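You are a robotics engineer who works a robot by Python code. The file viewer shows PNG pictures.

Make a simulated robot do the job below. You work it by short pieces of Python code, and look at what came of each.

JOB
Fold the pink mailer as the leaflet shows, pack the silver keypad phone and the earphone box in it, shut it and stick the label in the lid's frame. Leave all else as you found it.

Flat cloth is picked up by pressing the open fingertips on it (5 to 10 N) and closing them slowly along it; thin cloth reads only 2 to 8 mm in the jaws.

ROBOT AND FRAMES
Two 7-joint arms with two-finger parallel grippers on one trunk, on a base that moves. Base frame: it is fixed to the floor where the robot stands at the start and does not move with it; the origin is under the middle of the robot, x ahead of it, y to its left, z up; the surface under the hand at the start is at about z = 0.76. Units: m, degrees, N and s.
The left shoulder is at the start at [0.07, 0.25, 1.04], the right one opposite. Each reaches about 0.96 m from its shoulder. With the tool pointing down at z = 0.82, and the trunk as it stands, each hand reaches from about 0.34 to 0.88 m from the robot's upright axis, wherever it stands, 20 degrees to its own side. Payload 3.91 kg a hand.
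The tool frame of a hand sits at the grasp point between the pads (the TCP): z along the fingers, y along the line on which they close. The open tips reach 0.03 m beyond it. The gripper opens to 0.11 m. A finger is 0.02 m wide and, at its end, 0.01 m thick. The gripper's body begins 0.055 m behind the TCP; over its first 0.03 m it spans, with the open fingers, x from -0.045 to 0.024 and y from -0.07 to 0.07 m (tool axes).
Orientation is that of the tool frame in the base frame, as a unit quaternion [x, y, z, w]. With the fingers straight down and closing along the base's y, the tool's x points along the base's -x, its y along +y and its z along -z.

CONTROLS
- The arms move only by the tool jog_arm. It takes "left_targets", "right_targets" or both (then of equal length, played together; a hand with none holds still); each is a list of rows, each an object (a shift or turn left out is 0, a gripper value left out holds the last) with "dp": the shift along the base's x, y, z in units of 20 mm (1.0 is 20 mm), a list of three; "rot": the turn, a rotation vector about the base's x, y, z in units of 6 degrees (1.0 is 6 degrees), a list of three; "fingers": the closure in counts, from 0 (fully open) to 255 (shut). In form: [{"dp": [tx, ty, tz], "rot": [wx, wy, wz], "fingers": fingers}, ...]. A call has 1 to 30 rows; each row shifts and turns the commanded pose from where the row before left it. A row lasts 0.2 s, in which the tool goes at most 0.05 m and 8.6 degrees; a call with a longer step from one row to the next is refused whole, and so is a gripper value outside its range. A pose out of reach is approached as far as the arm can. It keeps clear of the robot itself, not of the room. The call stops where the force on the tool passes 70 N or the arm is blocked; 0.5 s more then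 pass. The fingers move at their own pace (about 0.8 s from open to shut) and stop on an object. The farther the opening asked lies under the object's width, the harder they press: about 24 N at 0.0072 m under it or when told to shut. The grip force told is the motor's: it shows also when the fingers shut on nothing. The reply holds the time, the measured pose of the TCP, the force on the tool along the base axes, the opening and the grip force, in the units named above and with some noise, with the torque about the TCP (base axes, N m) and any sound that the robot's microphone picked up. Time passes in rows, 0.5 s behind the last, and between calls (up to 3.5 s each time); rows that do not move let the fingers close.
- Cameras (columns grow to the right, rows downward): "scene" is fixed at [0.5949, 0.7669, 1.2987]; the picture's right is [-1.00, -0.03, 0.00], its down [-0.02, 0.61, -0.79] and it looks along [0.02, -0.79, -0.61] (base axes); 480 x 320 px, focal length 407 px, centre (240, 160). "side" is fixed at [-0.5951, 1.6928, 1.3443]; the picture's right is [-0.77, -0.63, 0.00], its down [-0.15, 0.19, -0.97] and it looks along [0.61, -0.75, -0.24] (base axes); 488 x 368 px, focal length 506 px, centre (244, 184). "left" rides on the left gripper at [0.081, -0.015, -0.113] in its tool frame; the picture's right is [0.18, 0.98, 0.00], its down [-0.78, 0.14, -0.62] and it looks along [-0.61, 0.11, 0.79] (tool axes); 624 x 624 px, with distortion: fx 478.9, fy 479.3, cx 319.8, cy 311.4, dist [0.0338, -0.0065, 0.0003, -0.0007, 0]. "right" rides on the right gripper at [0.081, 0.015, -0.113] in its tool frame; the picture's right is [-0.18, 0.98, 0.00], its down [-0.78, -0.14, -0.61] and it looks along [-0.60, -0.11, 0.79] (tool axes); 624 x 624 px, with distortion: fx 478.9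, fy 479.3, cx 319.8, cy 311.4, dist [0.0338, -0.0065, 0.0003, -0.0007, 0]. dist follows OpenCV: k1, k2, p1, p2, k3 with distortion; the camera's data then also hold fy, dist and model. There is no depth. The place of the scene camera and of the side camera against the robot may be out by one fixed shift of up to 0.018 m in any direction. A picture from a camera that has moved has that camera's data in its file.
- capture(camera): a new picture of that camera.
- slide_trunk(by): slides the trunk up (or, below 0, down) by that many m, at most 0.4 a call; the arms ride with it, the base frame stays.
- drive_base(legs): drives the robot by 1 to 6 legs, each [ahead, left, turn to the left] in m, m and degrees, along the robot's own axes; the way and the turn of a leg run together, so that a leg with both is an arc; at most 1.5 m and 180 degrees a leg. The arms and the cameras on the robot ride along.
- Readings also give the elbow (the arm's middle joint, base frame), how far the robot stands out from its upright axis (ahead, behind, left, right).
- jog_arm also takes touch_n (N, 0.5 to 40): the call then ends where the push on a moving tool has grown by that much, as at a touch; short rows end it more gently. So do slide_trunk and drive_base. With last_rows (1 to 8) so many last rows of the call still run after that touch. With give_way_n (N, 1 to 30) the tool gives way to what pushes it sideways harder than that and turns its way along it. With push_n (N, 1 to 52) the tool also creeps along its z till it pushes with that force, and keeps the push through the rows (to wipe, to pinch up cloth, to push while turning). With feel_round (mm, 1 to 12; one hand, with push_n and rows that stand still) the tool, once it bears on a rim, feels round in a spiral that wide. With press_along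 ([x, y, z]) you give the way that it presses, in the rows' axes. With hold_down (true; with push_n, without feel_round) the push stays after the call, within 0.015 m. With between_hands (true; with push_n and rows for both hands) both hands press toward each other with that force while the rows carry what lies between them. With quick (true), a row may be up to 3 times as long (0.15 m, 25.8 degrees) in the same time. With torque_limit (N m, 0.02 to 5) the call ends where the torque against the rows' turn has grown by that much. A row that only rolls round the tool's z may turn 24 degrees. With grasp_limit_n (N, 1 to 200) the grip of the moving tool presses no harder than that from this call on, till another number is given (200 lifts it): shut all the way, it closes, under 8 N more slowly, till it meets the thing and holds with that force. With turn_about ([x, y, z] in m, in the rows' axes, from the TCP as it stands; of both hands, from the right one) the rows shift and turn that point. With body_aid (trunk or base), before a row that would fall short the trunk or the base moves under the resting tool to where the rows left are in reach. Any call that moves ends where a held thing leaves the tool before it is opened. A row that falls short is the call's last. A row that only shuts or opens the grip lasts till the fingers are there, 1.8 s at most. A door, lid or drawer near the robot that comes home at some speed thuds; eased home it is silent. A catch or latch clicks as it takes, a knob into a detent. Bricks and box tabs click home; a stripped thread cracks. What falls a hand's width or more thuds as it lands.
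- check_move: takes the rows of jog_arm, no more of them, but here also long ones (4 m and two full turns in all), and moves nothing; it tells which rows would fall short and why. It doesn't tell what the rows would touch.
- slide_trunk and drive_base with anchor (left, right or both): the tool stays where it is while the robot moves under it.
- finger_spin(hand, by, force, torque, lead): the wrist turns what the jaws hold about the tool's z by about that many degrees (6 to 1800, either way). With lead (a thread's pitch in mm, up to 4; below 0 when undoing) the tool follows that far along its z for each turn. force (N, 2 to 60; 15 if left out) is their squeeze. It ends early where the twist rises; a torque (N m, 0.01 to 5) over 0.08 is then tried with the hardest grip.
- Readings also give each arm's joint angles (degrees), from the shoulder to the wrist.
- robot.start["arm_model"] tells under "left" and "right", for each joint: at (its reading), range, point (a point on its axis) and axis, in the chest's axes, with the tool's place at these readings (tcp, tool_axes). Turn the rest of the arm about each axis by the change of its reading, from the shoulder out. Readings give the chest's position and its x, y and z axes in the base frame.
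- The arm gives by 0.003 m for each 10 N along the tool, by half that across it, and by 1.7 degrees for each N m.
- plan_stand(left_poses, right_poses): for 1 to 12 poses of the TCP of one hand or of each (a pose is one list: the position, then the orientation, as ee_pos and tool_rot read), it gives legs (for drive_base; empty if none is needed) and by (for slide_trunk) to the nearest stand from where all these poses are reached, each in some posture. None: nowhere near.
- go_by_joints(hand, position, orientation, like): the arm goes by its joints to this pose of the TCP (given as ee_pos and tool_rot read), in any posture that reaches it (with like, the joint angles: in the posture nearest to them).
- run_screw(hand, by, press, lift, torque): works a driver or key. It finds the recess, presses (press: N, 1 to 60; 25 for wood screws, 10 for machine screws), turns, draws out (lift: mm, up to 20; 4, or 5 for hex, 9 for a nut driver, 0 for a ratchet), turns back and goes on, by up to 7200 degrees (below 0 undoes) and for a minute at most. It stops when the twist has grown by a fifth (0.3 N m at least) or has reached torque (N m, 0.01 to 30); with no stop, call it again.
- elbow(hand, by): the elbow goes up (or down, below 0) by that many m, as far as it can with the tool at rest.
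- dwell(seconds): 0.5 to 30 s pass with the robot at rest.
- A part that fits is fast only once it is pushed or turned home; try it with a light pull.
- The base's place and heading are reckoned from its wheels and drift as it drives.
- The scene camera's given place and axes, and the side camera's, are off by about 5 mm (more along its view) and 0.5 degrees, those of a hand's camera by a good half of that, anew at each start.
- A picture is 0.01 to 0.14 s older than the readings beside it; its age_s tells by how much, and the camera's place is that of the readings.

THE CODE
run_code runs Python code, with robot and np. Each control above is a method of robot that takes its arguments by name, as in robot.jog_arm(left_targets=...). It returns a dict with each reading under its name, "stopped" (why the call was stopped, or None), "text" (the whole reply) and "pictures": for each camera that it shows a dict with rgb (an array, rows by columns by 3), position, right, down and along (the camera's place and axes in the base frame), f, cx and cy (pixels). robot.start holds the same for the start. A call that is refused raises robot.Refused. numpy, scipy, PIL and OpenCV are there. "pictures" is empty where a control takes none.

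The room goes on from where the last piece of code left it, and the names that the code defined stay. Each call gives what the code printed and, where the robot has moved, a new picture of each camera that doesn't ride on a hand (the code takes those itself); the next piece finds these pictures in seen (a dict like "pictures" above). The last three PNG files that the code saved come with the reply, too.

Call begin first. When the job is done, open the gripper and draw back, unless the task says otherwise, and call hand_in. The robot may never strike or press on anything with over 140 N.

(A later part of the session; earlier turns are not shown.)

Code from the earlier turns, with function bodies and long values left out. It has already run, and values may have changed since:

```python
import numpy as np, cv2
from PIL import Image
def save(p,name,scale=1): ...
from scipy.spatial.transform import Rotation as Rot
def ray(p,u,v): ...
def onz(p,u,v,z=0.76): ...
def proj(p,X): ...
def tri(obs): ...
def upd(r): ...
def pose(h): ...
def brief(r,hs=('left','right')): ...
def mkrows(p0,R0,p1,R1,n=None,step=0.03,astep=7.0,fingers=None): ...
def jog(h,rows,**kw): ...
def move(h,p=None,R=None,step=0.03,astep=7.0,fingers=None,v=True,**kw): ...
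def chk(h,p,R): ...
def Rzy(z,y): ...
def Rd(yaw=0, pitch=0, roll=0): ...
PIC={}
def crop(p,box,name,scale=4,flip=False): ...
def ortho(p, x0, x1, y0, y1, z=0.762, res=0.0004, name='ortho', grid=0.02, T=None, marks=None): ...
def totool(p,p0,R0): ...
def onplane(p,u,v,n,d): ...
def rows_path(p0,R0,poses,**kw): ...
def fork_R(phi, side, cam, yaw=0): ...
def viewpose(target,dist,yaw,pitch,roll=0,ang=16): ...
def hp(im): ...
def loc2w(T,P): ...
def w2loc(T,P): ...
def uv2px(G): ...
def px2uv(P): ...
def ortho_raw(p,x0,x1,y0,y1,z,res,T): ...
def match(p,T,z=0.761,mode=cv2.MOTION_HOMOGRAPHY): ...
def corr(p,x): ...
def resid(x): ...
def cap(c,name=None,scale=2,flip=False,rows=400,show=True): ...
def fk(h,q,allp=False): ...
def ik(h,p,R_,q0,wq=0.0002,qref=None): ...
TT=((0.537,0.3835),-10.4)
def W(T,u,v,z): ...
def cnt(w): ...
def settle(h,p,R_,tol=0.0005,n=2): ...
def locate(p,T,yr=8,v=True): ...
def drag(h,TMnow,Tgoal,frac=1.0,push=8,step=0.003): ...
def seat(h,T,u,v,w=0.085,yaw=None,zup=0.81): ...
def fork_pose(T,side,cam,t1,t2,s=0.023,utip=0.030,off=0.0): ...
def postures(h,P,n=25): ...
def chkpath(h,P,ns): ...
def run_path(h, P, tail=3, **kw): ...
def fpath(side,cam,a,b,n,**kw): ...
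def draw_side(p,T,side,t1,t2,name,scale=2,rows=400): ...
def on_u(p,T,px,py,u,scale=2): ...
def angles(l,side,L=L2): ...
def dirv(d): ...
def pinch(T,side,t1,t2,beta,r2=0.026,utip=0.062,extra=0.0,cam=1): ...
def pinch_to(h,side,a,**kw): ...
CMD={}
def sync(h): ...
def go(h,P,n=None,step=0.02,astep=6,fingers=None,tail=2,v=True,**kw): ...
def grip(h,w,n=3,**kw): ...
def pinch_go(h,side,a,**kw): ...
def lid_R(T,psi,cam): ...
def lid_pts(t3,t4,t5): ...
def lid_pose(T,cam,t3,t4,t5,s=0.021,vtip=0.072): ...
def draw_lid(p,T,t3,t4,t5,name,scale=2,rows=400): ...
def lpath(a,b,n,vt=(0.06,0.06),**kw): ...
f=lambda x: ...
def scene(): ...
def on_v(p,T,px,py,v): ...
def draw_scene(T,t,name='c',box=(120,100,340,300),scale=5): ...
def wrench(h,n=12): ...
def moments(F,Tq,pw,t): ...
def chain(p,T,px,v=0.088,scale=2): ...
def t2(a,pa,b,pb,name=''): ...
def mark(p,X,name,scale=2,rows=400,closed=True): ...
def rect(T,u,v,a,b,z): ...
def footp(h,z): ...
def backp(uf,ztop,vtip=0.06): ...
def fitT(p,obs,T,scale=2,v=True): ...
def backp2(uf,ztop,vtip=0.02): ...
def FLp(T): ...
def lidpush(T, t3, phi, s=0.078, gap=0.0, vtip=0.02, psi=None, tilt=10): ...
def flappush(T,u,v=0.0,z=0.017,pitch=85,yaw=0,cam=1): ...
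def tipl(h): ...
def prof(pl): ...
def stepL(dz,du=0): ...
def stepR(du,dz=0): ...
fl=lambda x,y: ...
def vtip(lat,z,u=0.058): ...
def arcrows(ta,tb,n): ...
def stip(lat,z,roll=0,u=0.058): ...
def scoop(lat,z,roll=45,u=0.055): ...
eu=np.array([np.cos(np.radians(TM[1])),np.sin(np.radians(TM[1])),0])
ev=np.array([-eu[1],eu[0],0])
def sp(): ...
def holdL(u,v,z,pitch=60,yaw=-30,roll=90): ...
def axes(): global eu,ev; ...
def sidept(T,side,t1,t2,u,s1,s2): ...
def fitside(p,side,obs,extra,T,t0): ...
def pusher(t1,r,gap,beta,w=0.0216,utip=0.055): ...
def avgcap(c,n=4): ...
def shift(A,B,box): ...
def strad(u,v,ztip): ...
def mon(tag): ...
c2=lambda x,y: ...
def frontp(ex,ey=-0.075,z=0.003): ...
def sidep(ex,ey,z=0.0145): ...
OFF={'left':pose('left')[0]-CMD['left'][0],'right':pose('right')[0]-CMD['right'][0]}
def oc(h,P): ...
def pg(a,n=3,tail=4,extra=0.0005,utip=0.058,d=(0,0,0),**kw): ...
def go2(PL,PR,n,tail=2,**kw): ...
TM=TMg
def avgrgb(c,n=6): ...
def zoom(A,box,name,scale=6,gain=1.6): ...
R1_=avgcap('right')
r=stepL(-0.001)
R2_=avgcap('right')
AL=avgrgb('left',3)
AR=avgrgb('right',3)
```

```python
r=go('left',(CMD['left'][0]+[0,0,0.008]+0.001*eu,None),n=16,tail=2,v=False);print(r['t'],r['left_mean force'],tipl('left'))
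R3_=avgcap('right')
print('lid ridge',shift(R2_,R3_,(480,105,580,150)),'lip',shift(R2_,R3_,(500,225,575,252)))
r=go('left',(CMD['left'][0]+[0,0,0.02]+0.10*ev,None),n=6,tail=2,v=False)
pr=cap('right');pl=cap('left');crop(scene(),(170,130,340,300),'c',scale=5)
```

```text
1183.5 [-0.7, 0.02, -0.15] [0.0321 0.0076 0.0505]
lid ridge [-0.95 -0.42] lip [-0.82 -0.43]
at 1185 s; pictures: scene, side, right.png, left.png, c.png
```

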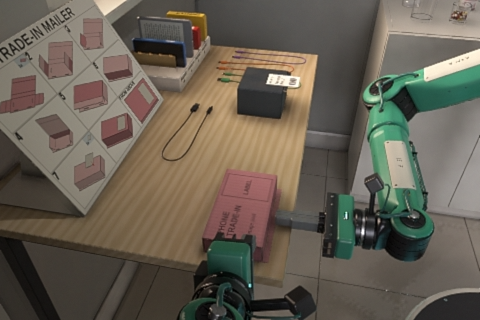

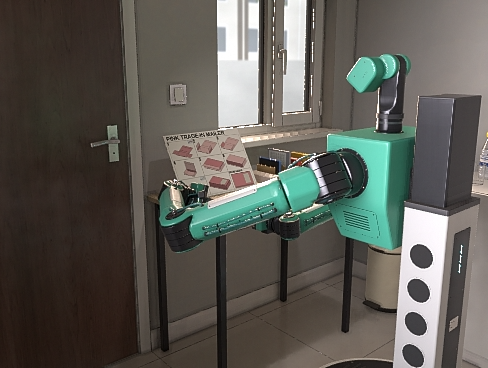

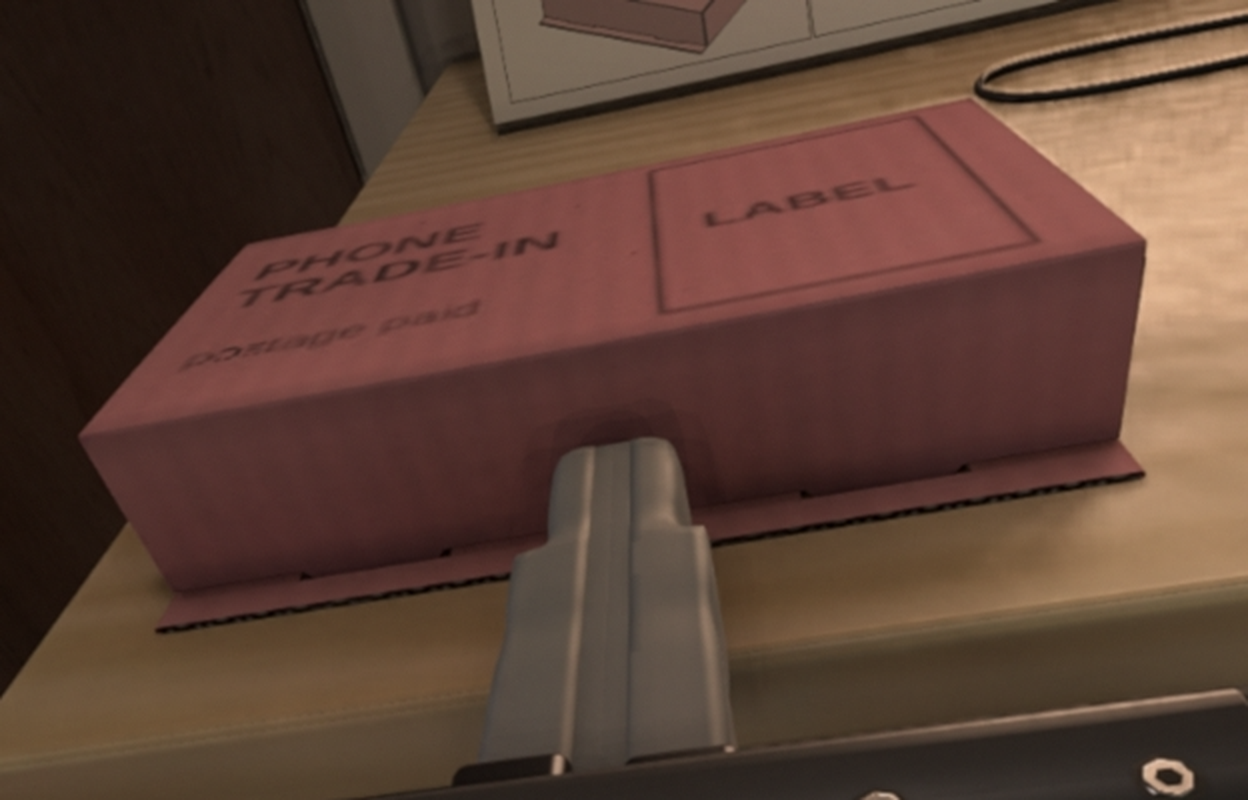

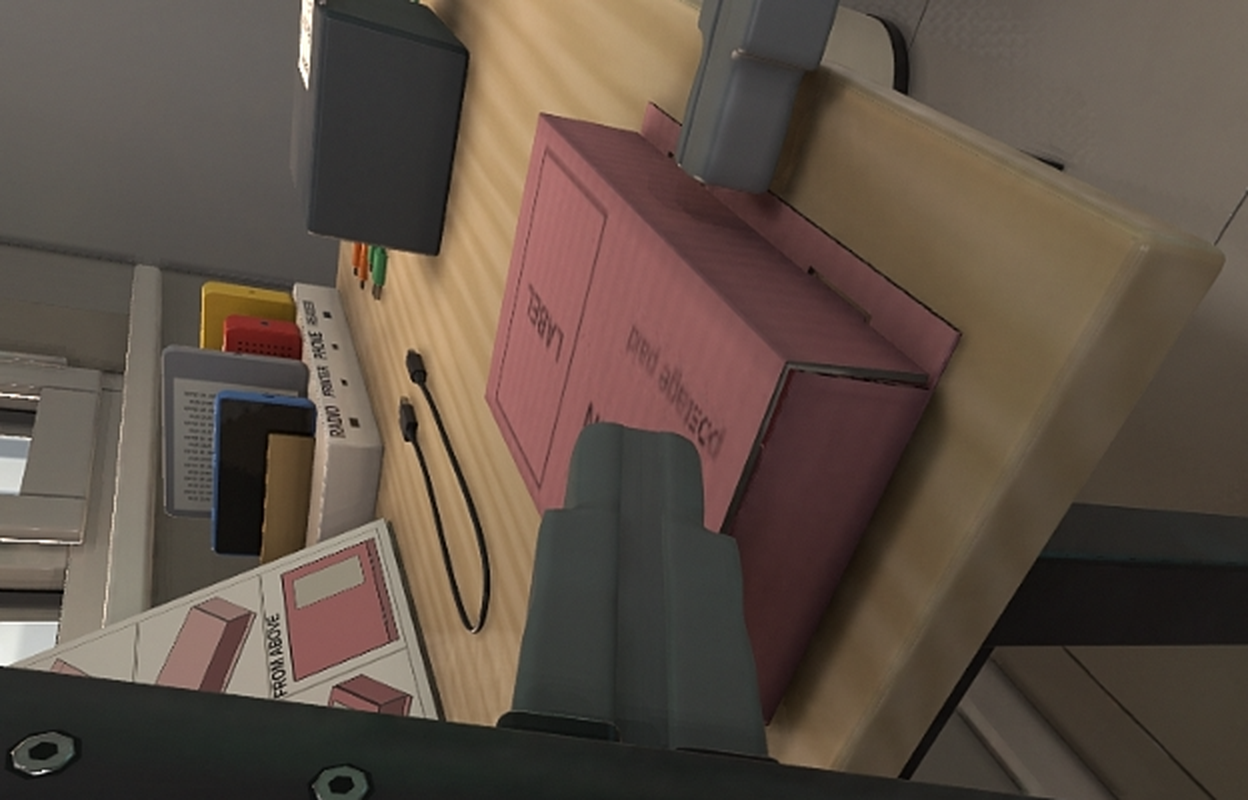

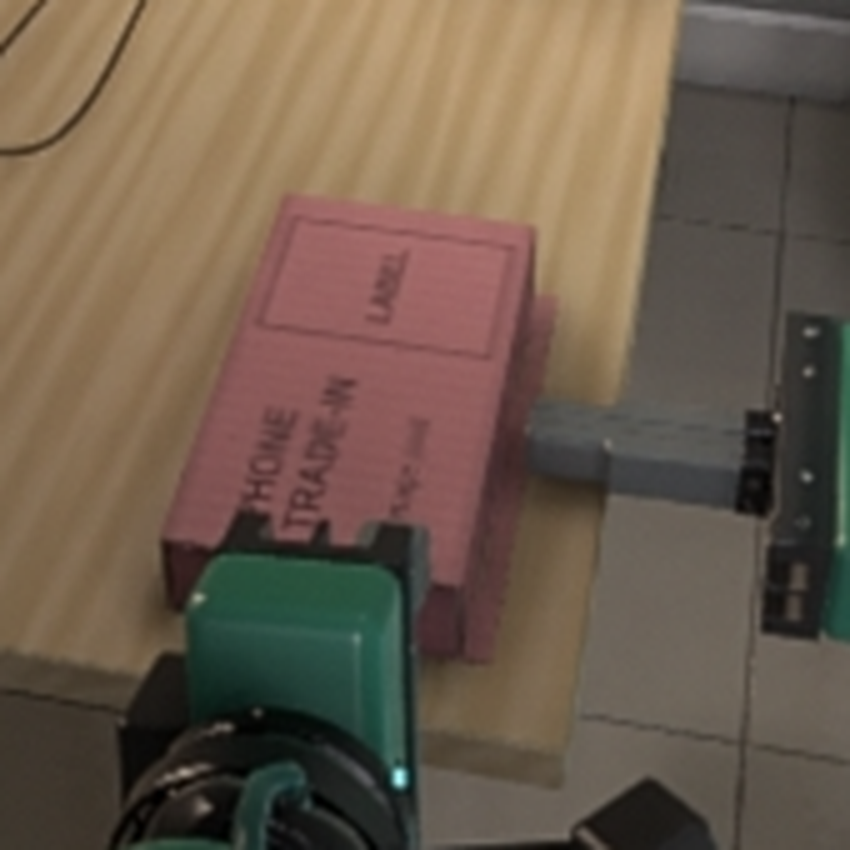

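```python
r=go('right',(CMD['right'][0]-0.03*eu,None),n=3,tail=0,v=False)
Pv=flappush(TM,-0.02,v=-0.12,z=0.02,pitch=88,yaw=20,cam=1)
r=go('right',Pv,n=7,tail=3,fingers=cnt(0.07))
r=upd(robot.dwell(seconds=2))
pr=cap('right');A0=avgcap('left');B0=avgcap('right')
```

```text
t=1188.3 stopped=None
 right: p=[0.4664, 0.1458, 0.7795] z=[ 0.985  0.17  -0.041] y=[ 0.17  -0.985 -0.002] F=[0.0, -0.7, 0.2] T=[-0.04, -0.01, -0.03] w=0.0696 g=0.0
 right joints allow a turn about the tool's z of: [360.0, -130.0]
  off by [-1.6  1.5 -2.5] [ 0.1  0.4 -0.2] meanF [-0.16, -0.39, 0.27]
at 1190 s; pictures: scene, side, right.png
```

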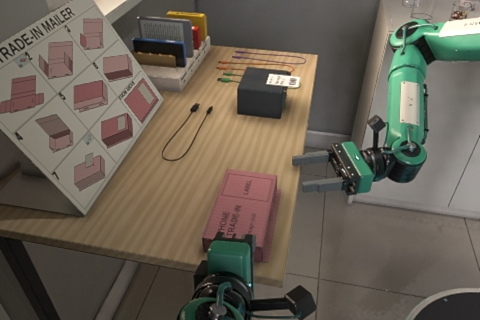

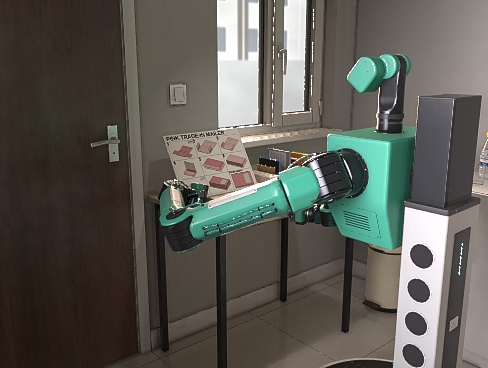

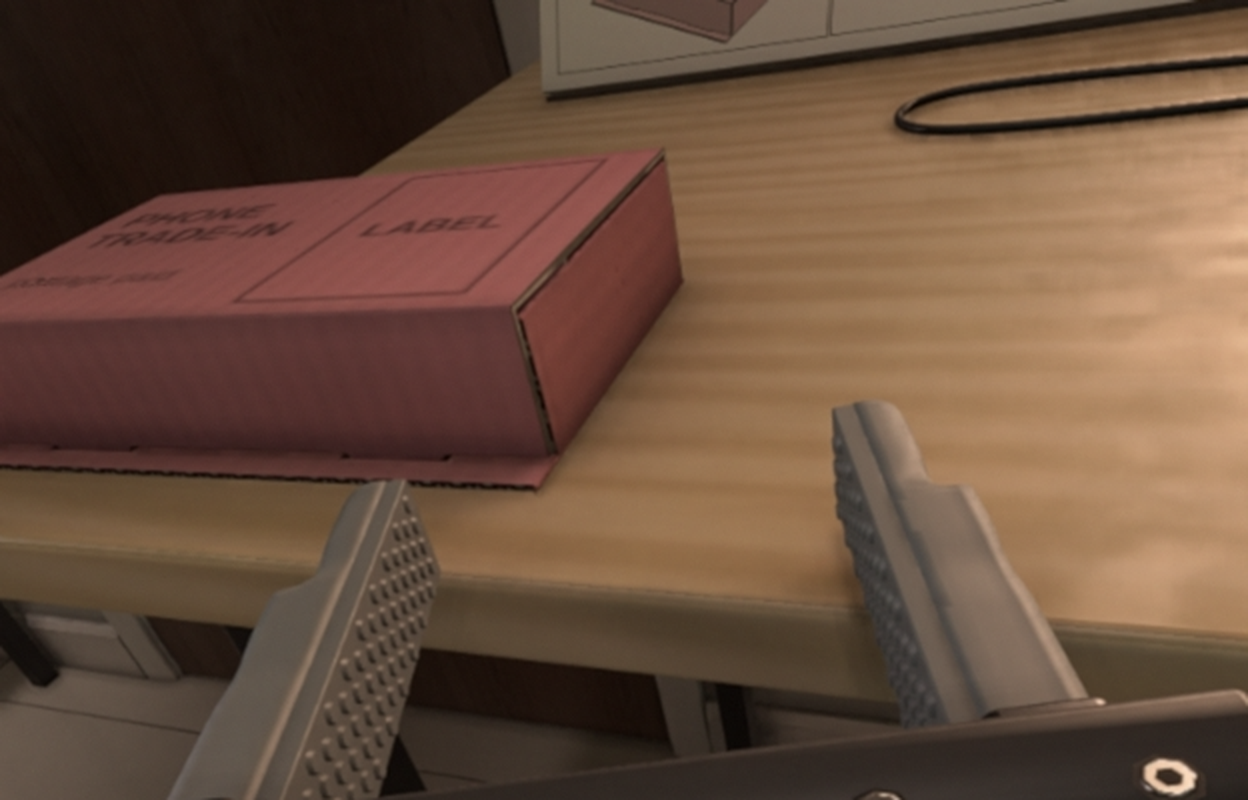

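```python
for i in range(5):
    r=upd(robot.dwell(seconds=15))
    A=avgcap('left');B=avgcap('right')
    print(r['t'],'heard' in r['text'],'L: ridge',shift(A0,A,(380,170,415,205)),'lip',shift(A0,A,(455,155,490,185)),'| R: ridge',shift(B0,B,(225,135,285,175)),'lip',shift(B0,B,(240,232,285,252)))
pr=cap('right');pl=cap('left')
```

```text
1205.3 False L: ridge [-0.01  0.05] lip [-0.02  0.04] | R: ridge [-0.03 -0.01] lip [-0.1  -0.02]
1220.3 False L: ridge [-0.01  0.04] lip [0.02 0.05] | R: ridge [-0.01 -0.03] lip [-0.15 -0.01]
1235.3 False L: ridge [-0.04  0.08] lip [-0.07  0.03] | R: ridge [-0.06  0.01] lip [-0.07 -0.03]
1250.3 False L: ridge [-0.01  0.05] lip [-0.02  0.02] | R: ridge [-0.02 -0.05] lip [-0.12 -0.  ]
1265.3 False L: ridge [-0.03  0.07] lip [-0.03  0.05] | R: ridge [-0.01 -0.05] lip [-0.13 -0.03]
at 1265 s; pictures: scene, side, right.png, left.png
```

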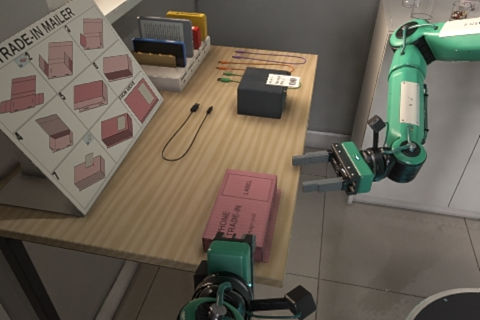

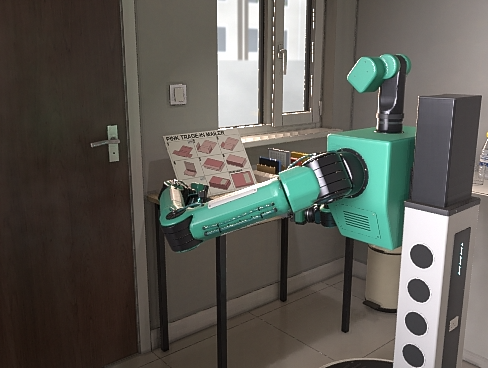

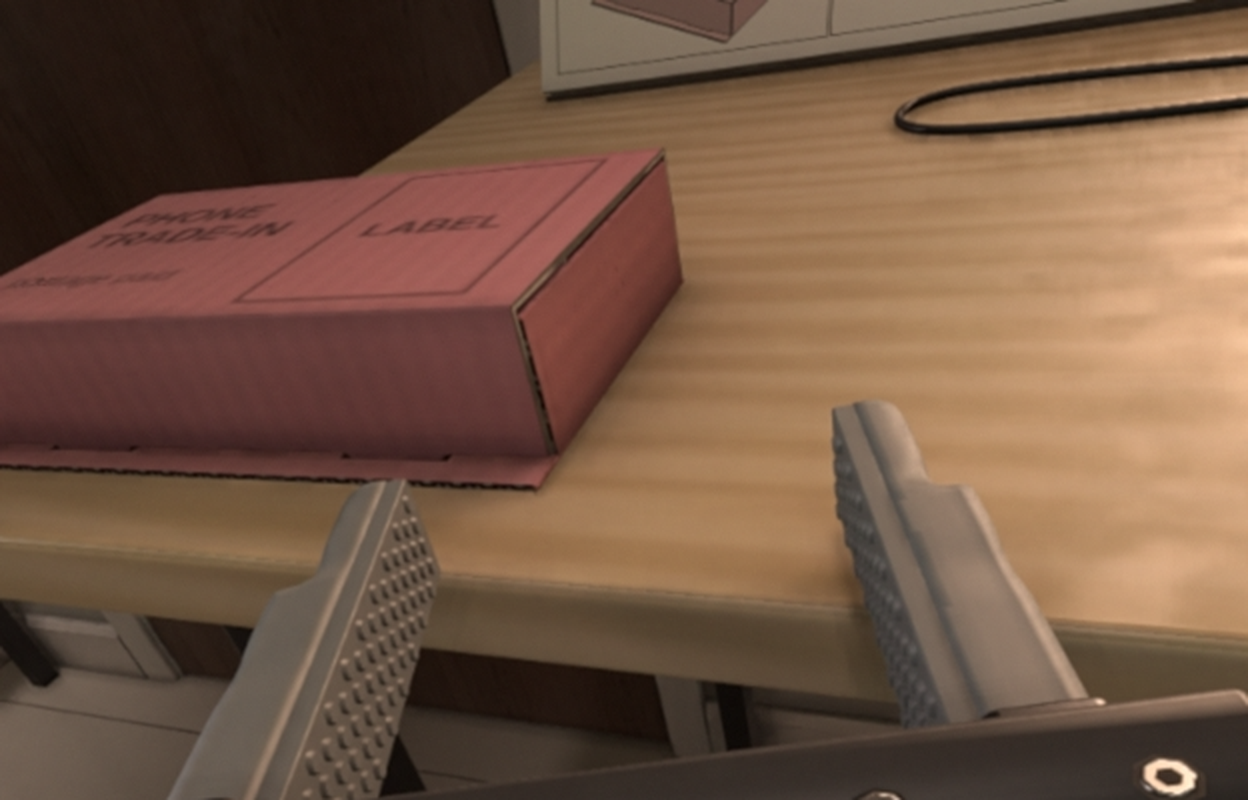

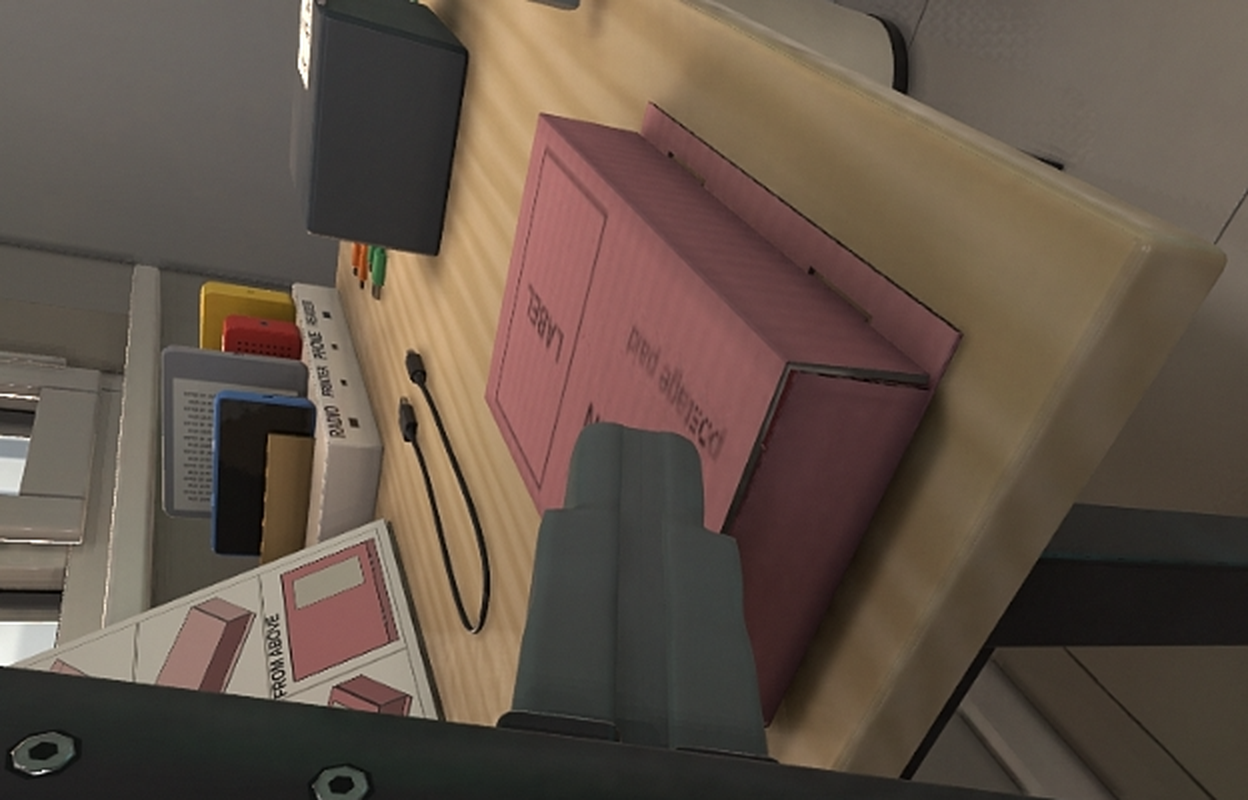

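```python
ex=np.array([np.cos(np.radians(TT[1])),np.sin(np.radians(TT[1])),0]);ey=np.array([-ex[1],ex[0],0])
def labp(x,y,z,pitch=90,yaw=0,roll=0,T=None):
    T=TT if T is None else T
    zz=np.array([np.sin(np.radians(pitch)),0,-np.cos(np.radians(pitch))])
    R_=Rot.from_euler('z',T[1]+yaw,degrees=True)*Rzy(zz,[0,-1,0])*Rot.from_euler('z',roll,degrees=True)
    return W(T,x,y,z)-R_.apply([0,0,0.03]),R_
Pa=labp(-0.02,-0.30,0.83);Pb=labp(0.005,-0.5126,0.8365)
chkpath('right',[Pa,Pb,labp(0.0,-0.5126,0.8365,roll=90),labp(0.046,-0.5126,0.8365,roll=90)],[5,8,12,3])
r=go('right',Pa,n=5,tail=0,v=False);r=go('right',Pb,n=10,tail=3)
print(r['right_joint angles'],r['right_elbow'])
LB=[[W(TT,0.030,-0.4865,0.8365),W(TT,0.106,-0.4865,0.8365),W(TT,0.106,-0.5387,0.8365),W(TT,0.030,-0.5387,0.8365)]]
pr=cap('right',name='lab1');mark(pr,LB,'right')
```

```text
28 every row is in reach
t=1270.5 stopped=None
 right: p=[0.4213, -0.1152, 0.8346] z=[ 0.983 -0.186 -0.   ] y=[-0.186 -0.983 -0.003] F=[-0.4, 0.9, 0.1] T=[0.01, 0.0, -0.03] w=0.0696 g=0.1
 right joints allow a turn about the tool's z of: [240.0, -110.0]
  off by [ 1.4  1.  -1.9] [ 0.2 -0.  -0.3] meanF [0.11, 0.09, 0.03]
[63.0, 76.3, -98.8, 128.2, -41.0, -62.3, -64.1] [-0.0046, -0.3232, 0.9893]
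at 1270 s; pictures: scene, side, lab1.png, right.png
```

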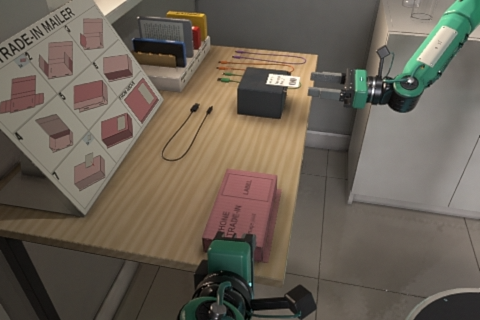

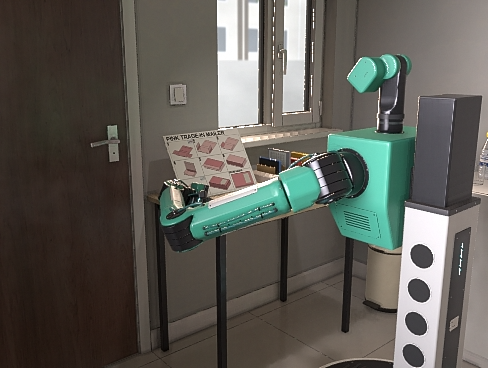

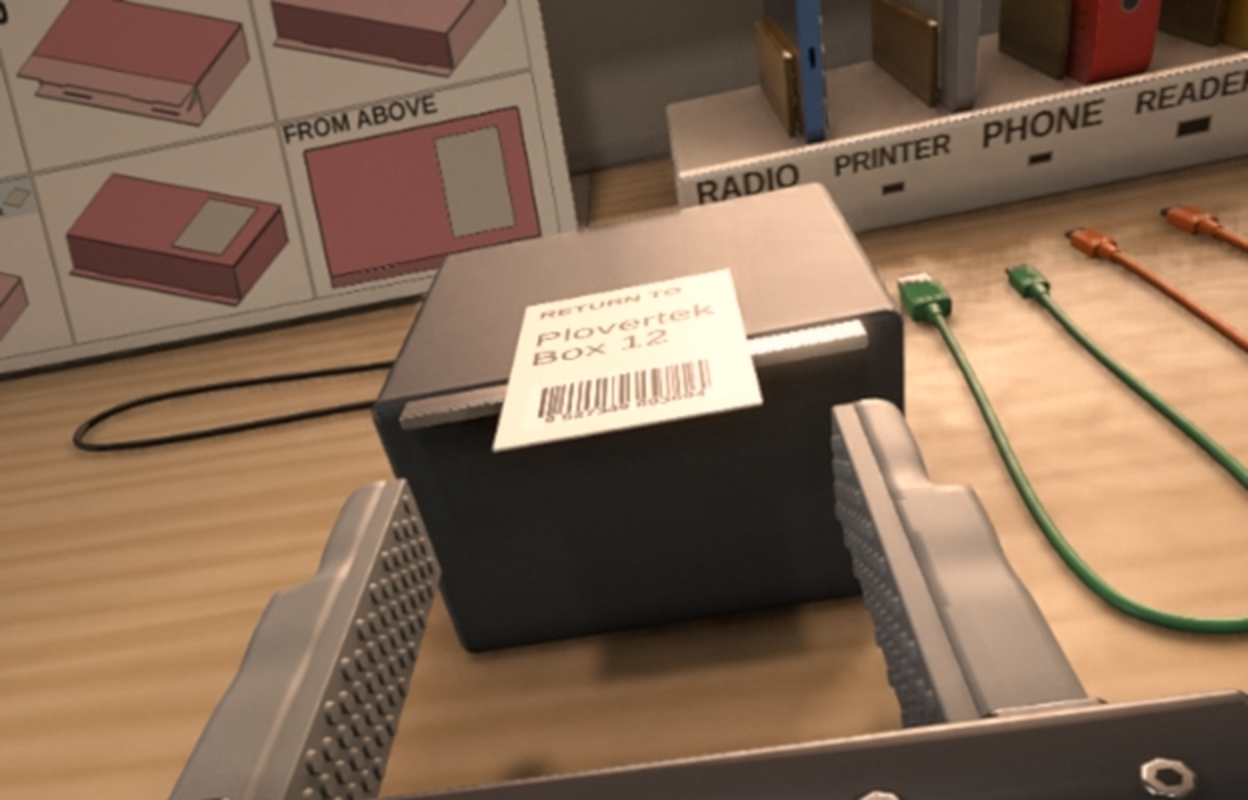

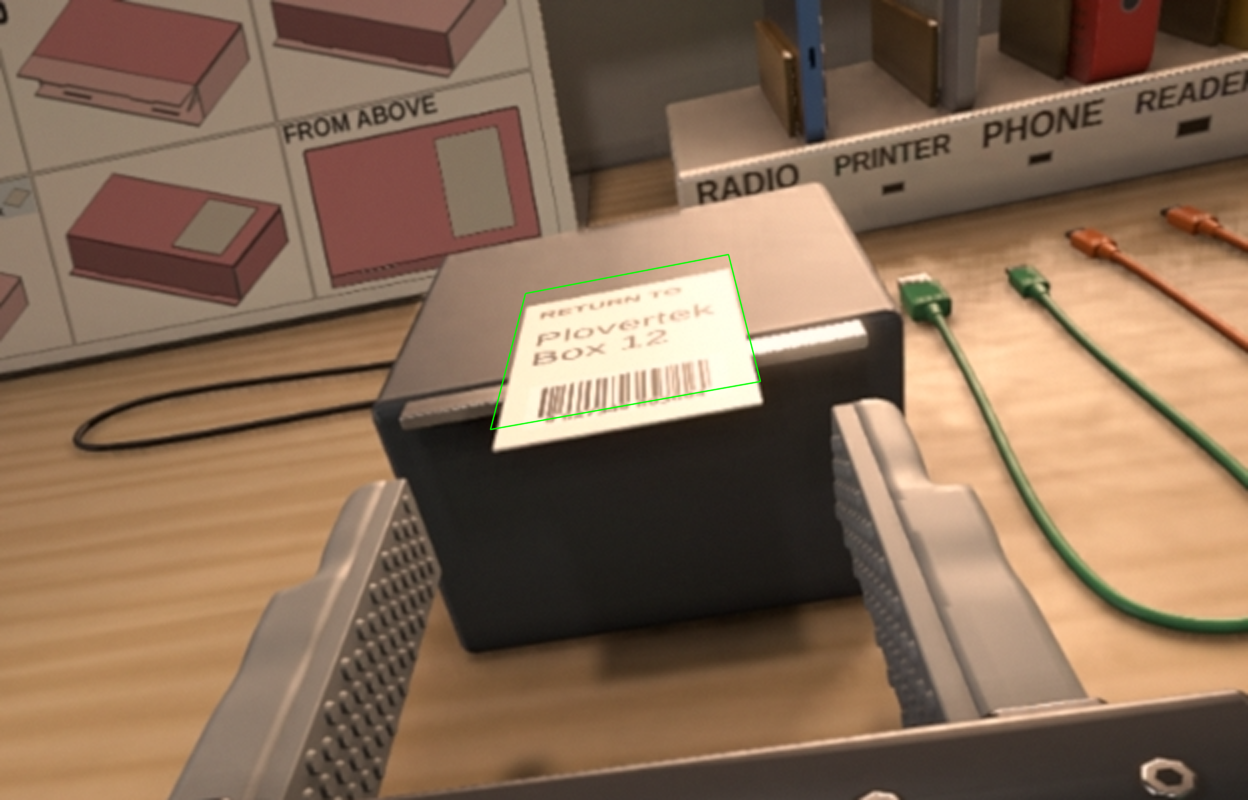

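```python
r=go('right',labp(0.005,-0.5126,0.8365,roll=90),n=13,tail=3,fingers=cnt(0.022))
print(r['right_joint angles'],r['right_elbow'])
pr=cap('right',name='lab2');mark(pr,LB,'right')
ps=scene();mark(ps,LB,'/tmp/s',scale=8,rows=320);Image.open('/tmp/s.png').crop((220*8,50*8,360*8,130*8)).save('c.png')
```

```text
t=1273.8 stopped=None
 right: p=[0.4197, -0.1178, 0.8339] z=[ 0.983 -0.181 -0.008] y=[-0.008  0.003 -1.   ] F=[1.1, -0.6, 0.4] T=[-0.03, 0.02, 0.0] w=0.0218 g=0.0
 right joints allow a turn about the tool's z of: [150.0, -200.0]
  off by [-0.2 -1.6 -2.6] [ 0.2  0.4 -0. ] meanF [-0.04, 0.08, -0.21]
[51.6, 76.7, -86.7, 127.9, -41.4, -59.8, 23.9] [-0.0154, -0.3193, 0.9784]
at 1274 s; pictures: scene, side, lab2.png, right.png, c.png
```

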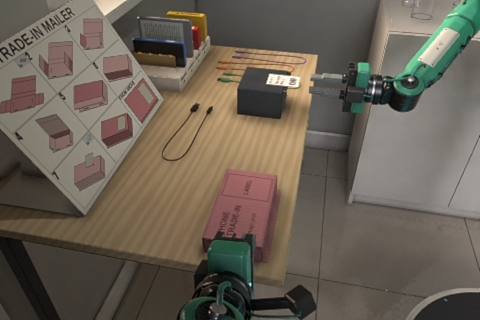

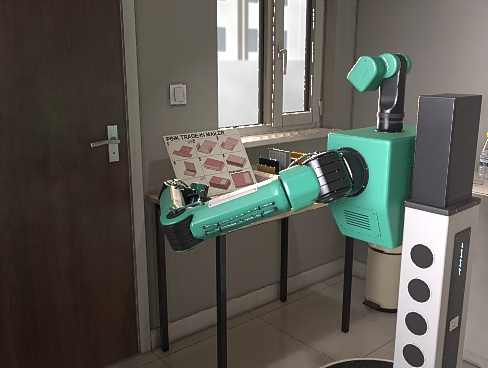

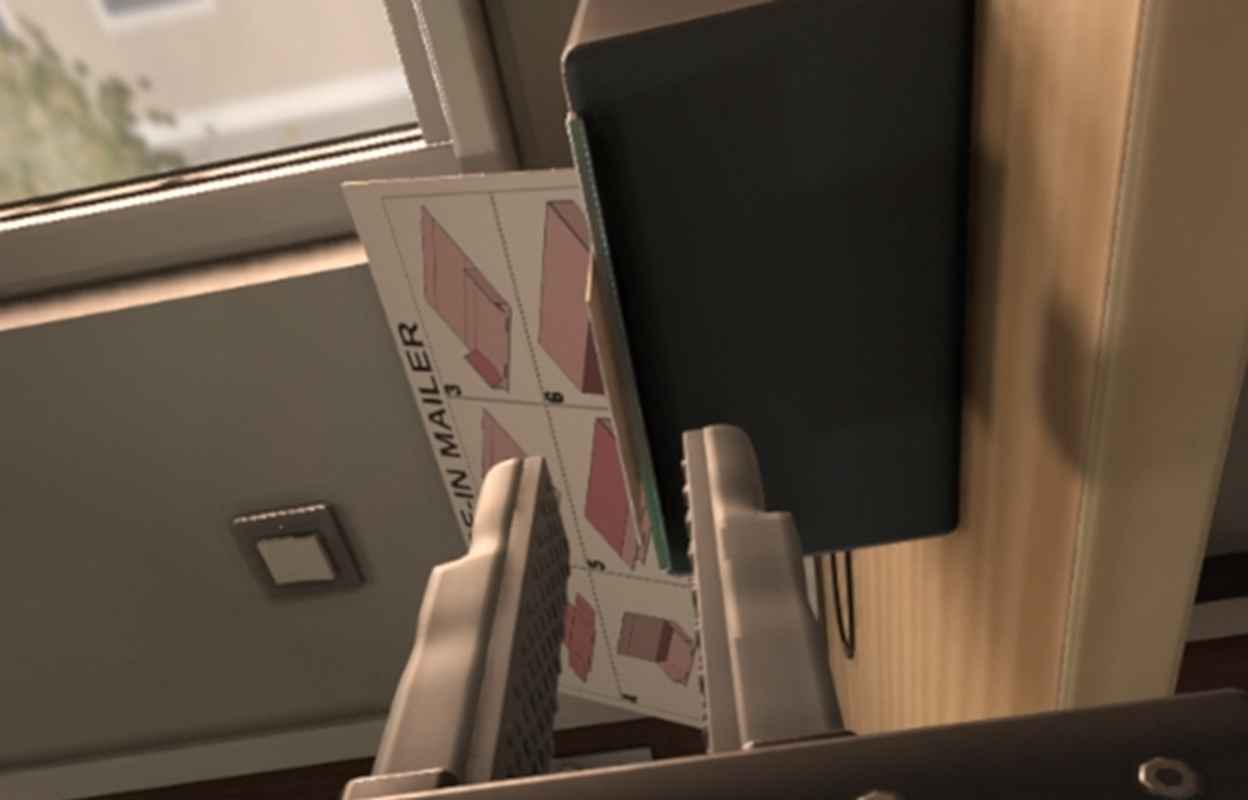

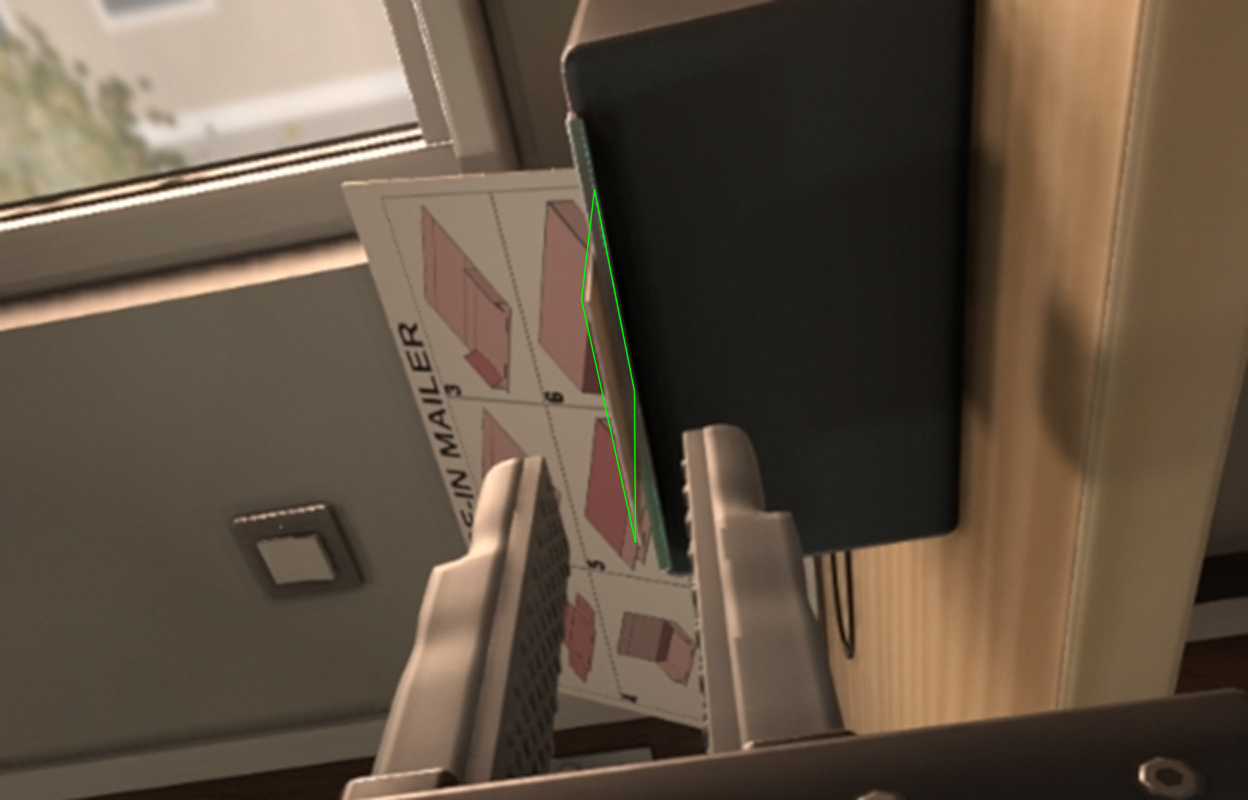

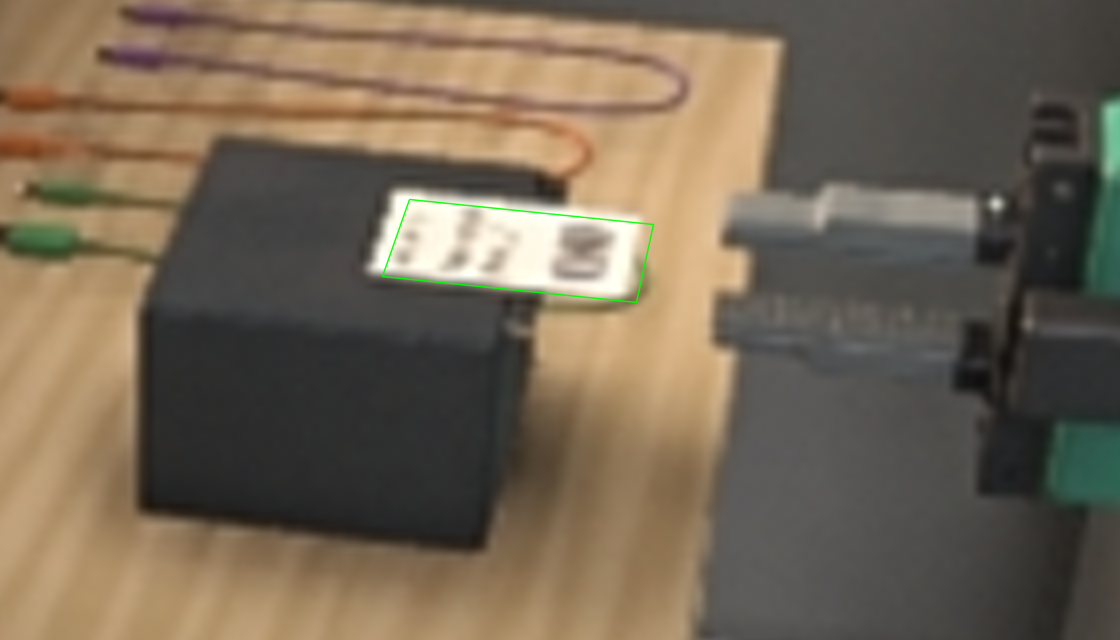

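```python
p1=PIC['lab1']
for nm,px in [('FL',(493,451)),('FR',(762,403)),('BR',(730,269)),('BL',(526,307))]:
    print(nm,w2loc(TT,onz(p1,px[0]/2-.25,px[1]/2-.25,0.8325)))
for nm,px in [('barL',(400,423)),('barR',(868,342))]:
    print(nm,w2loc(TT,onz(p1,px[0]/2-.25,px[1]/2-.25,0.8315)))
OFF['right']=pose('right')[0]-CMD['right'][0]
r=go('right',oc('right',labp(0.02,-0.5126,0.8358,roll=90)),n=3,tail=2,v=False)
r=go('right',oc('right',labp(0.043,-0.5126,0.8358,roll=90)),n=8,tail=3,touch_n=2.5)
print(w2loc(TT,pose('right')[0]+pose('right')[1].apply([0,0,0.03])))
pr=cap('right',name='lab3');mark(pr,LB,'right')
ps=scene();crop(ps,(220,50,360,130),'c',scale=8)
```

```text
FL [[ 0.0285 -0.4861  0.8325]]
FR [[ 0.029  -0.5386  0.8325]]
BR [[ 0.1069 -0.5388  0.8325]]
BL [[ 0.1076 -0.4857  0.8325]]
barL [[ 0.0516 -0.4623  0.8315]]
barR [[ 0.0501 -0.5624  0.8315]]
t=1277.3 stopped=None
 right: p=[0.4564, -0.1224, 0.8351] z=[ 0.983 -0.181 -0.008] y=[-0.008 -0.001 -1.   ] F=[0.4, 0.3, -0.5] T=[-0.03, -0.01, 0.01] w=0.0218 g=0.0
 right joints allow a turn about the tool's z of: [300.0, -210.0]
  off by [-1.  -1.  -3.3] [-0.1  0.5 -0. ] meanF [0.27, -0.22, 0.15]
[[ 0.042  -0.5122  0.8349]]
at 1277 s; pictures: scene, side, lab3.png, right.png, c.png
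```

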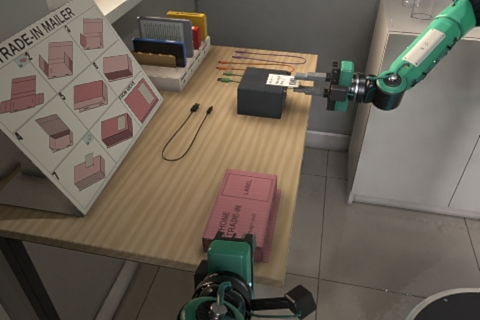

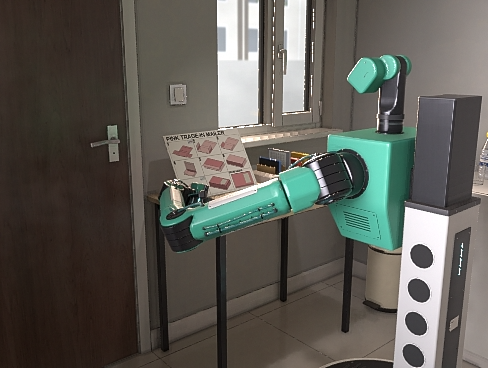

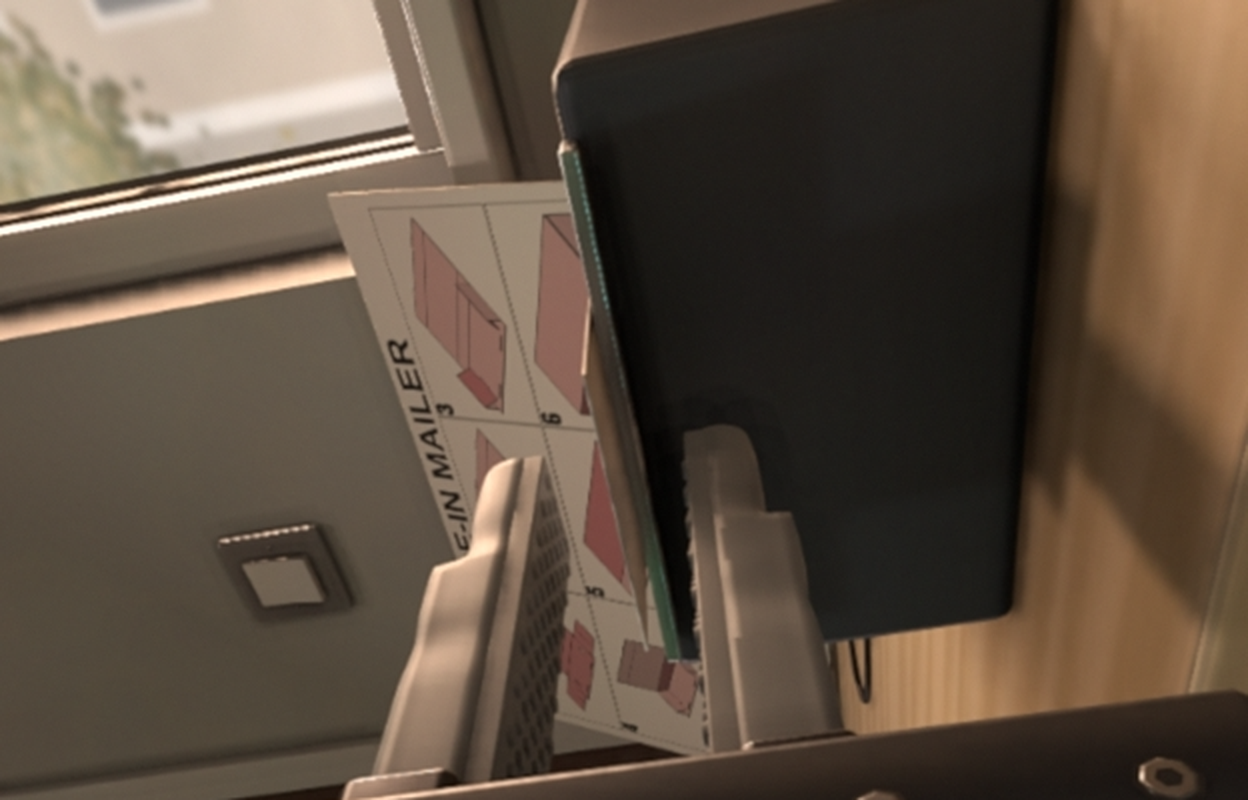

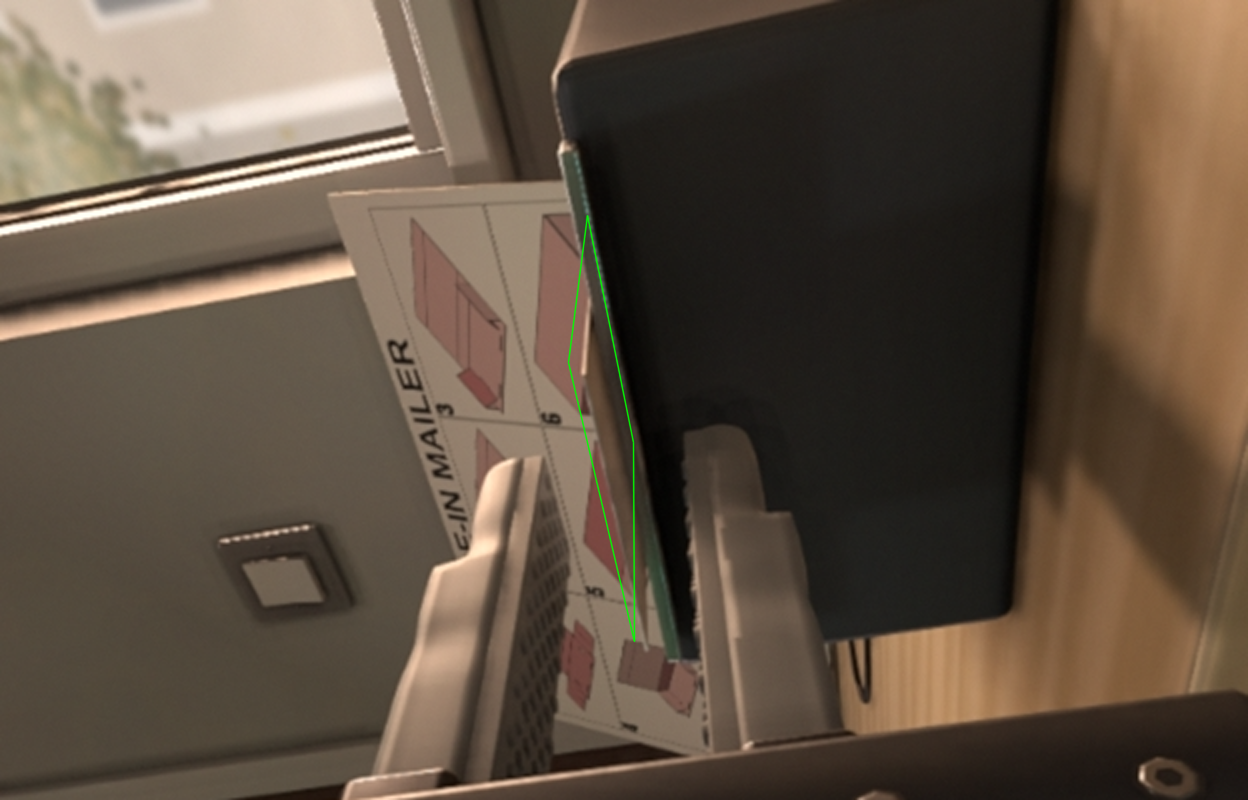

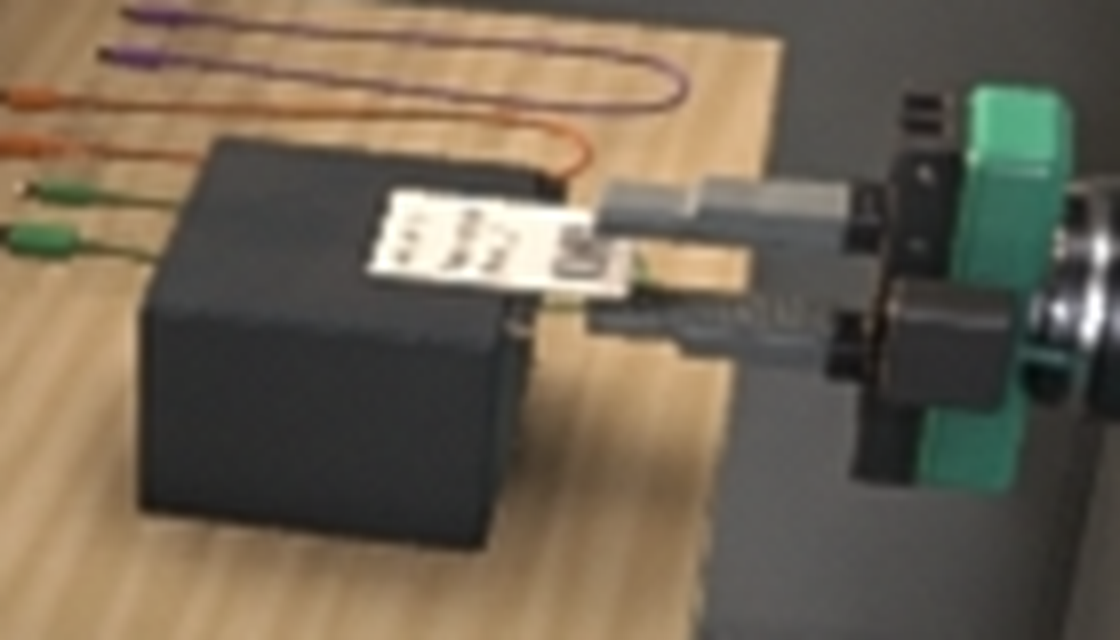

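```python
r=go('right',(CMD['right'][0]+0.002*ex,None),n=2,tail=1,v=False)
r=jog('right',[{'fingers':cnt(0.008)},{},{}]);pr=cap('right',name='lab3')
r=jog('right',[{'fingers':255},{},{},{},{}],grasp_limit_n=12);brief(r,['right']);print(r['right_mean force'],w2loc(TT,pose('right')[0]+pose('right')[1].apply([0,0,0.03])))
pr=cap('right',name='lab4')
ps=scene();crop(ps,(220,50,360,130),'c',scale=8)
```

```text
t=1285.0 stopped=None
 right: p=[0.4583, -0.1211, 0.836] z=[ 0.983 -0.181 -0.01 ] y=[-0.01   0.001 -1.   ] F=[-0.4, 0.0, -0.2] T=[0.0, 0.0, -0.03] w=0.0002 g=2.5
 right joints allow a turn about the tool's z of: [300.0, -210.0]
[-0.03, 0.03, 0.14] [[ 0.0437 -0.5105  0.8357]]
at 1285 s; pictures: scene, side, lab3.png, lab4.png, c.png
```

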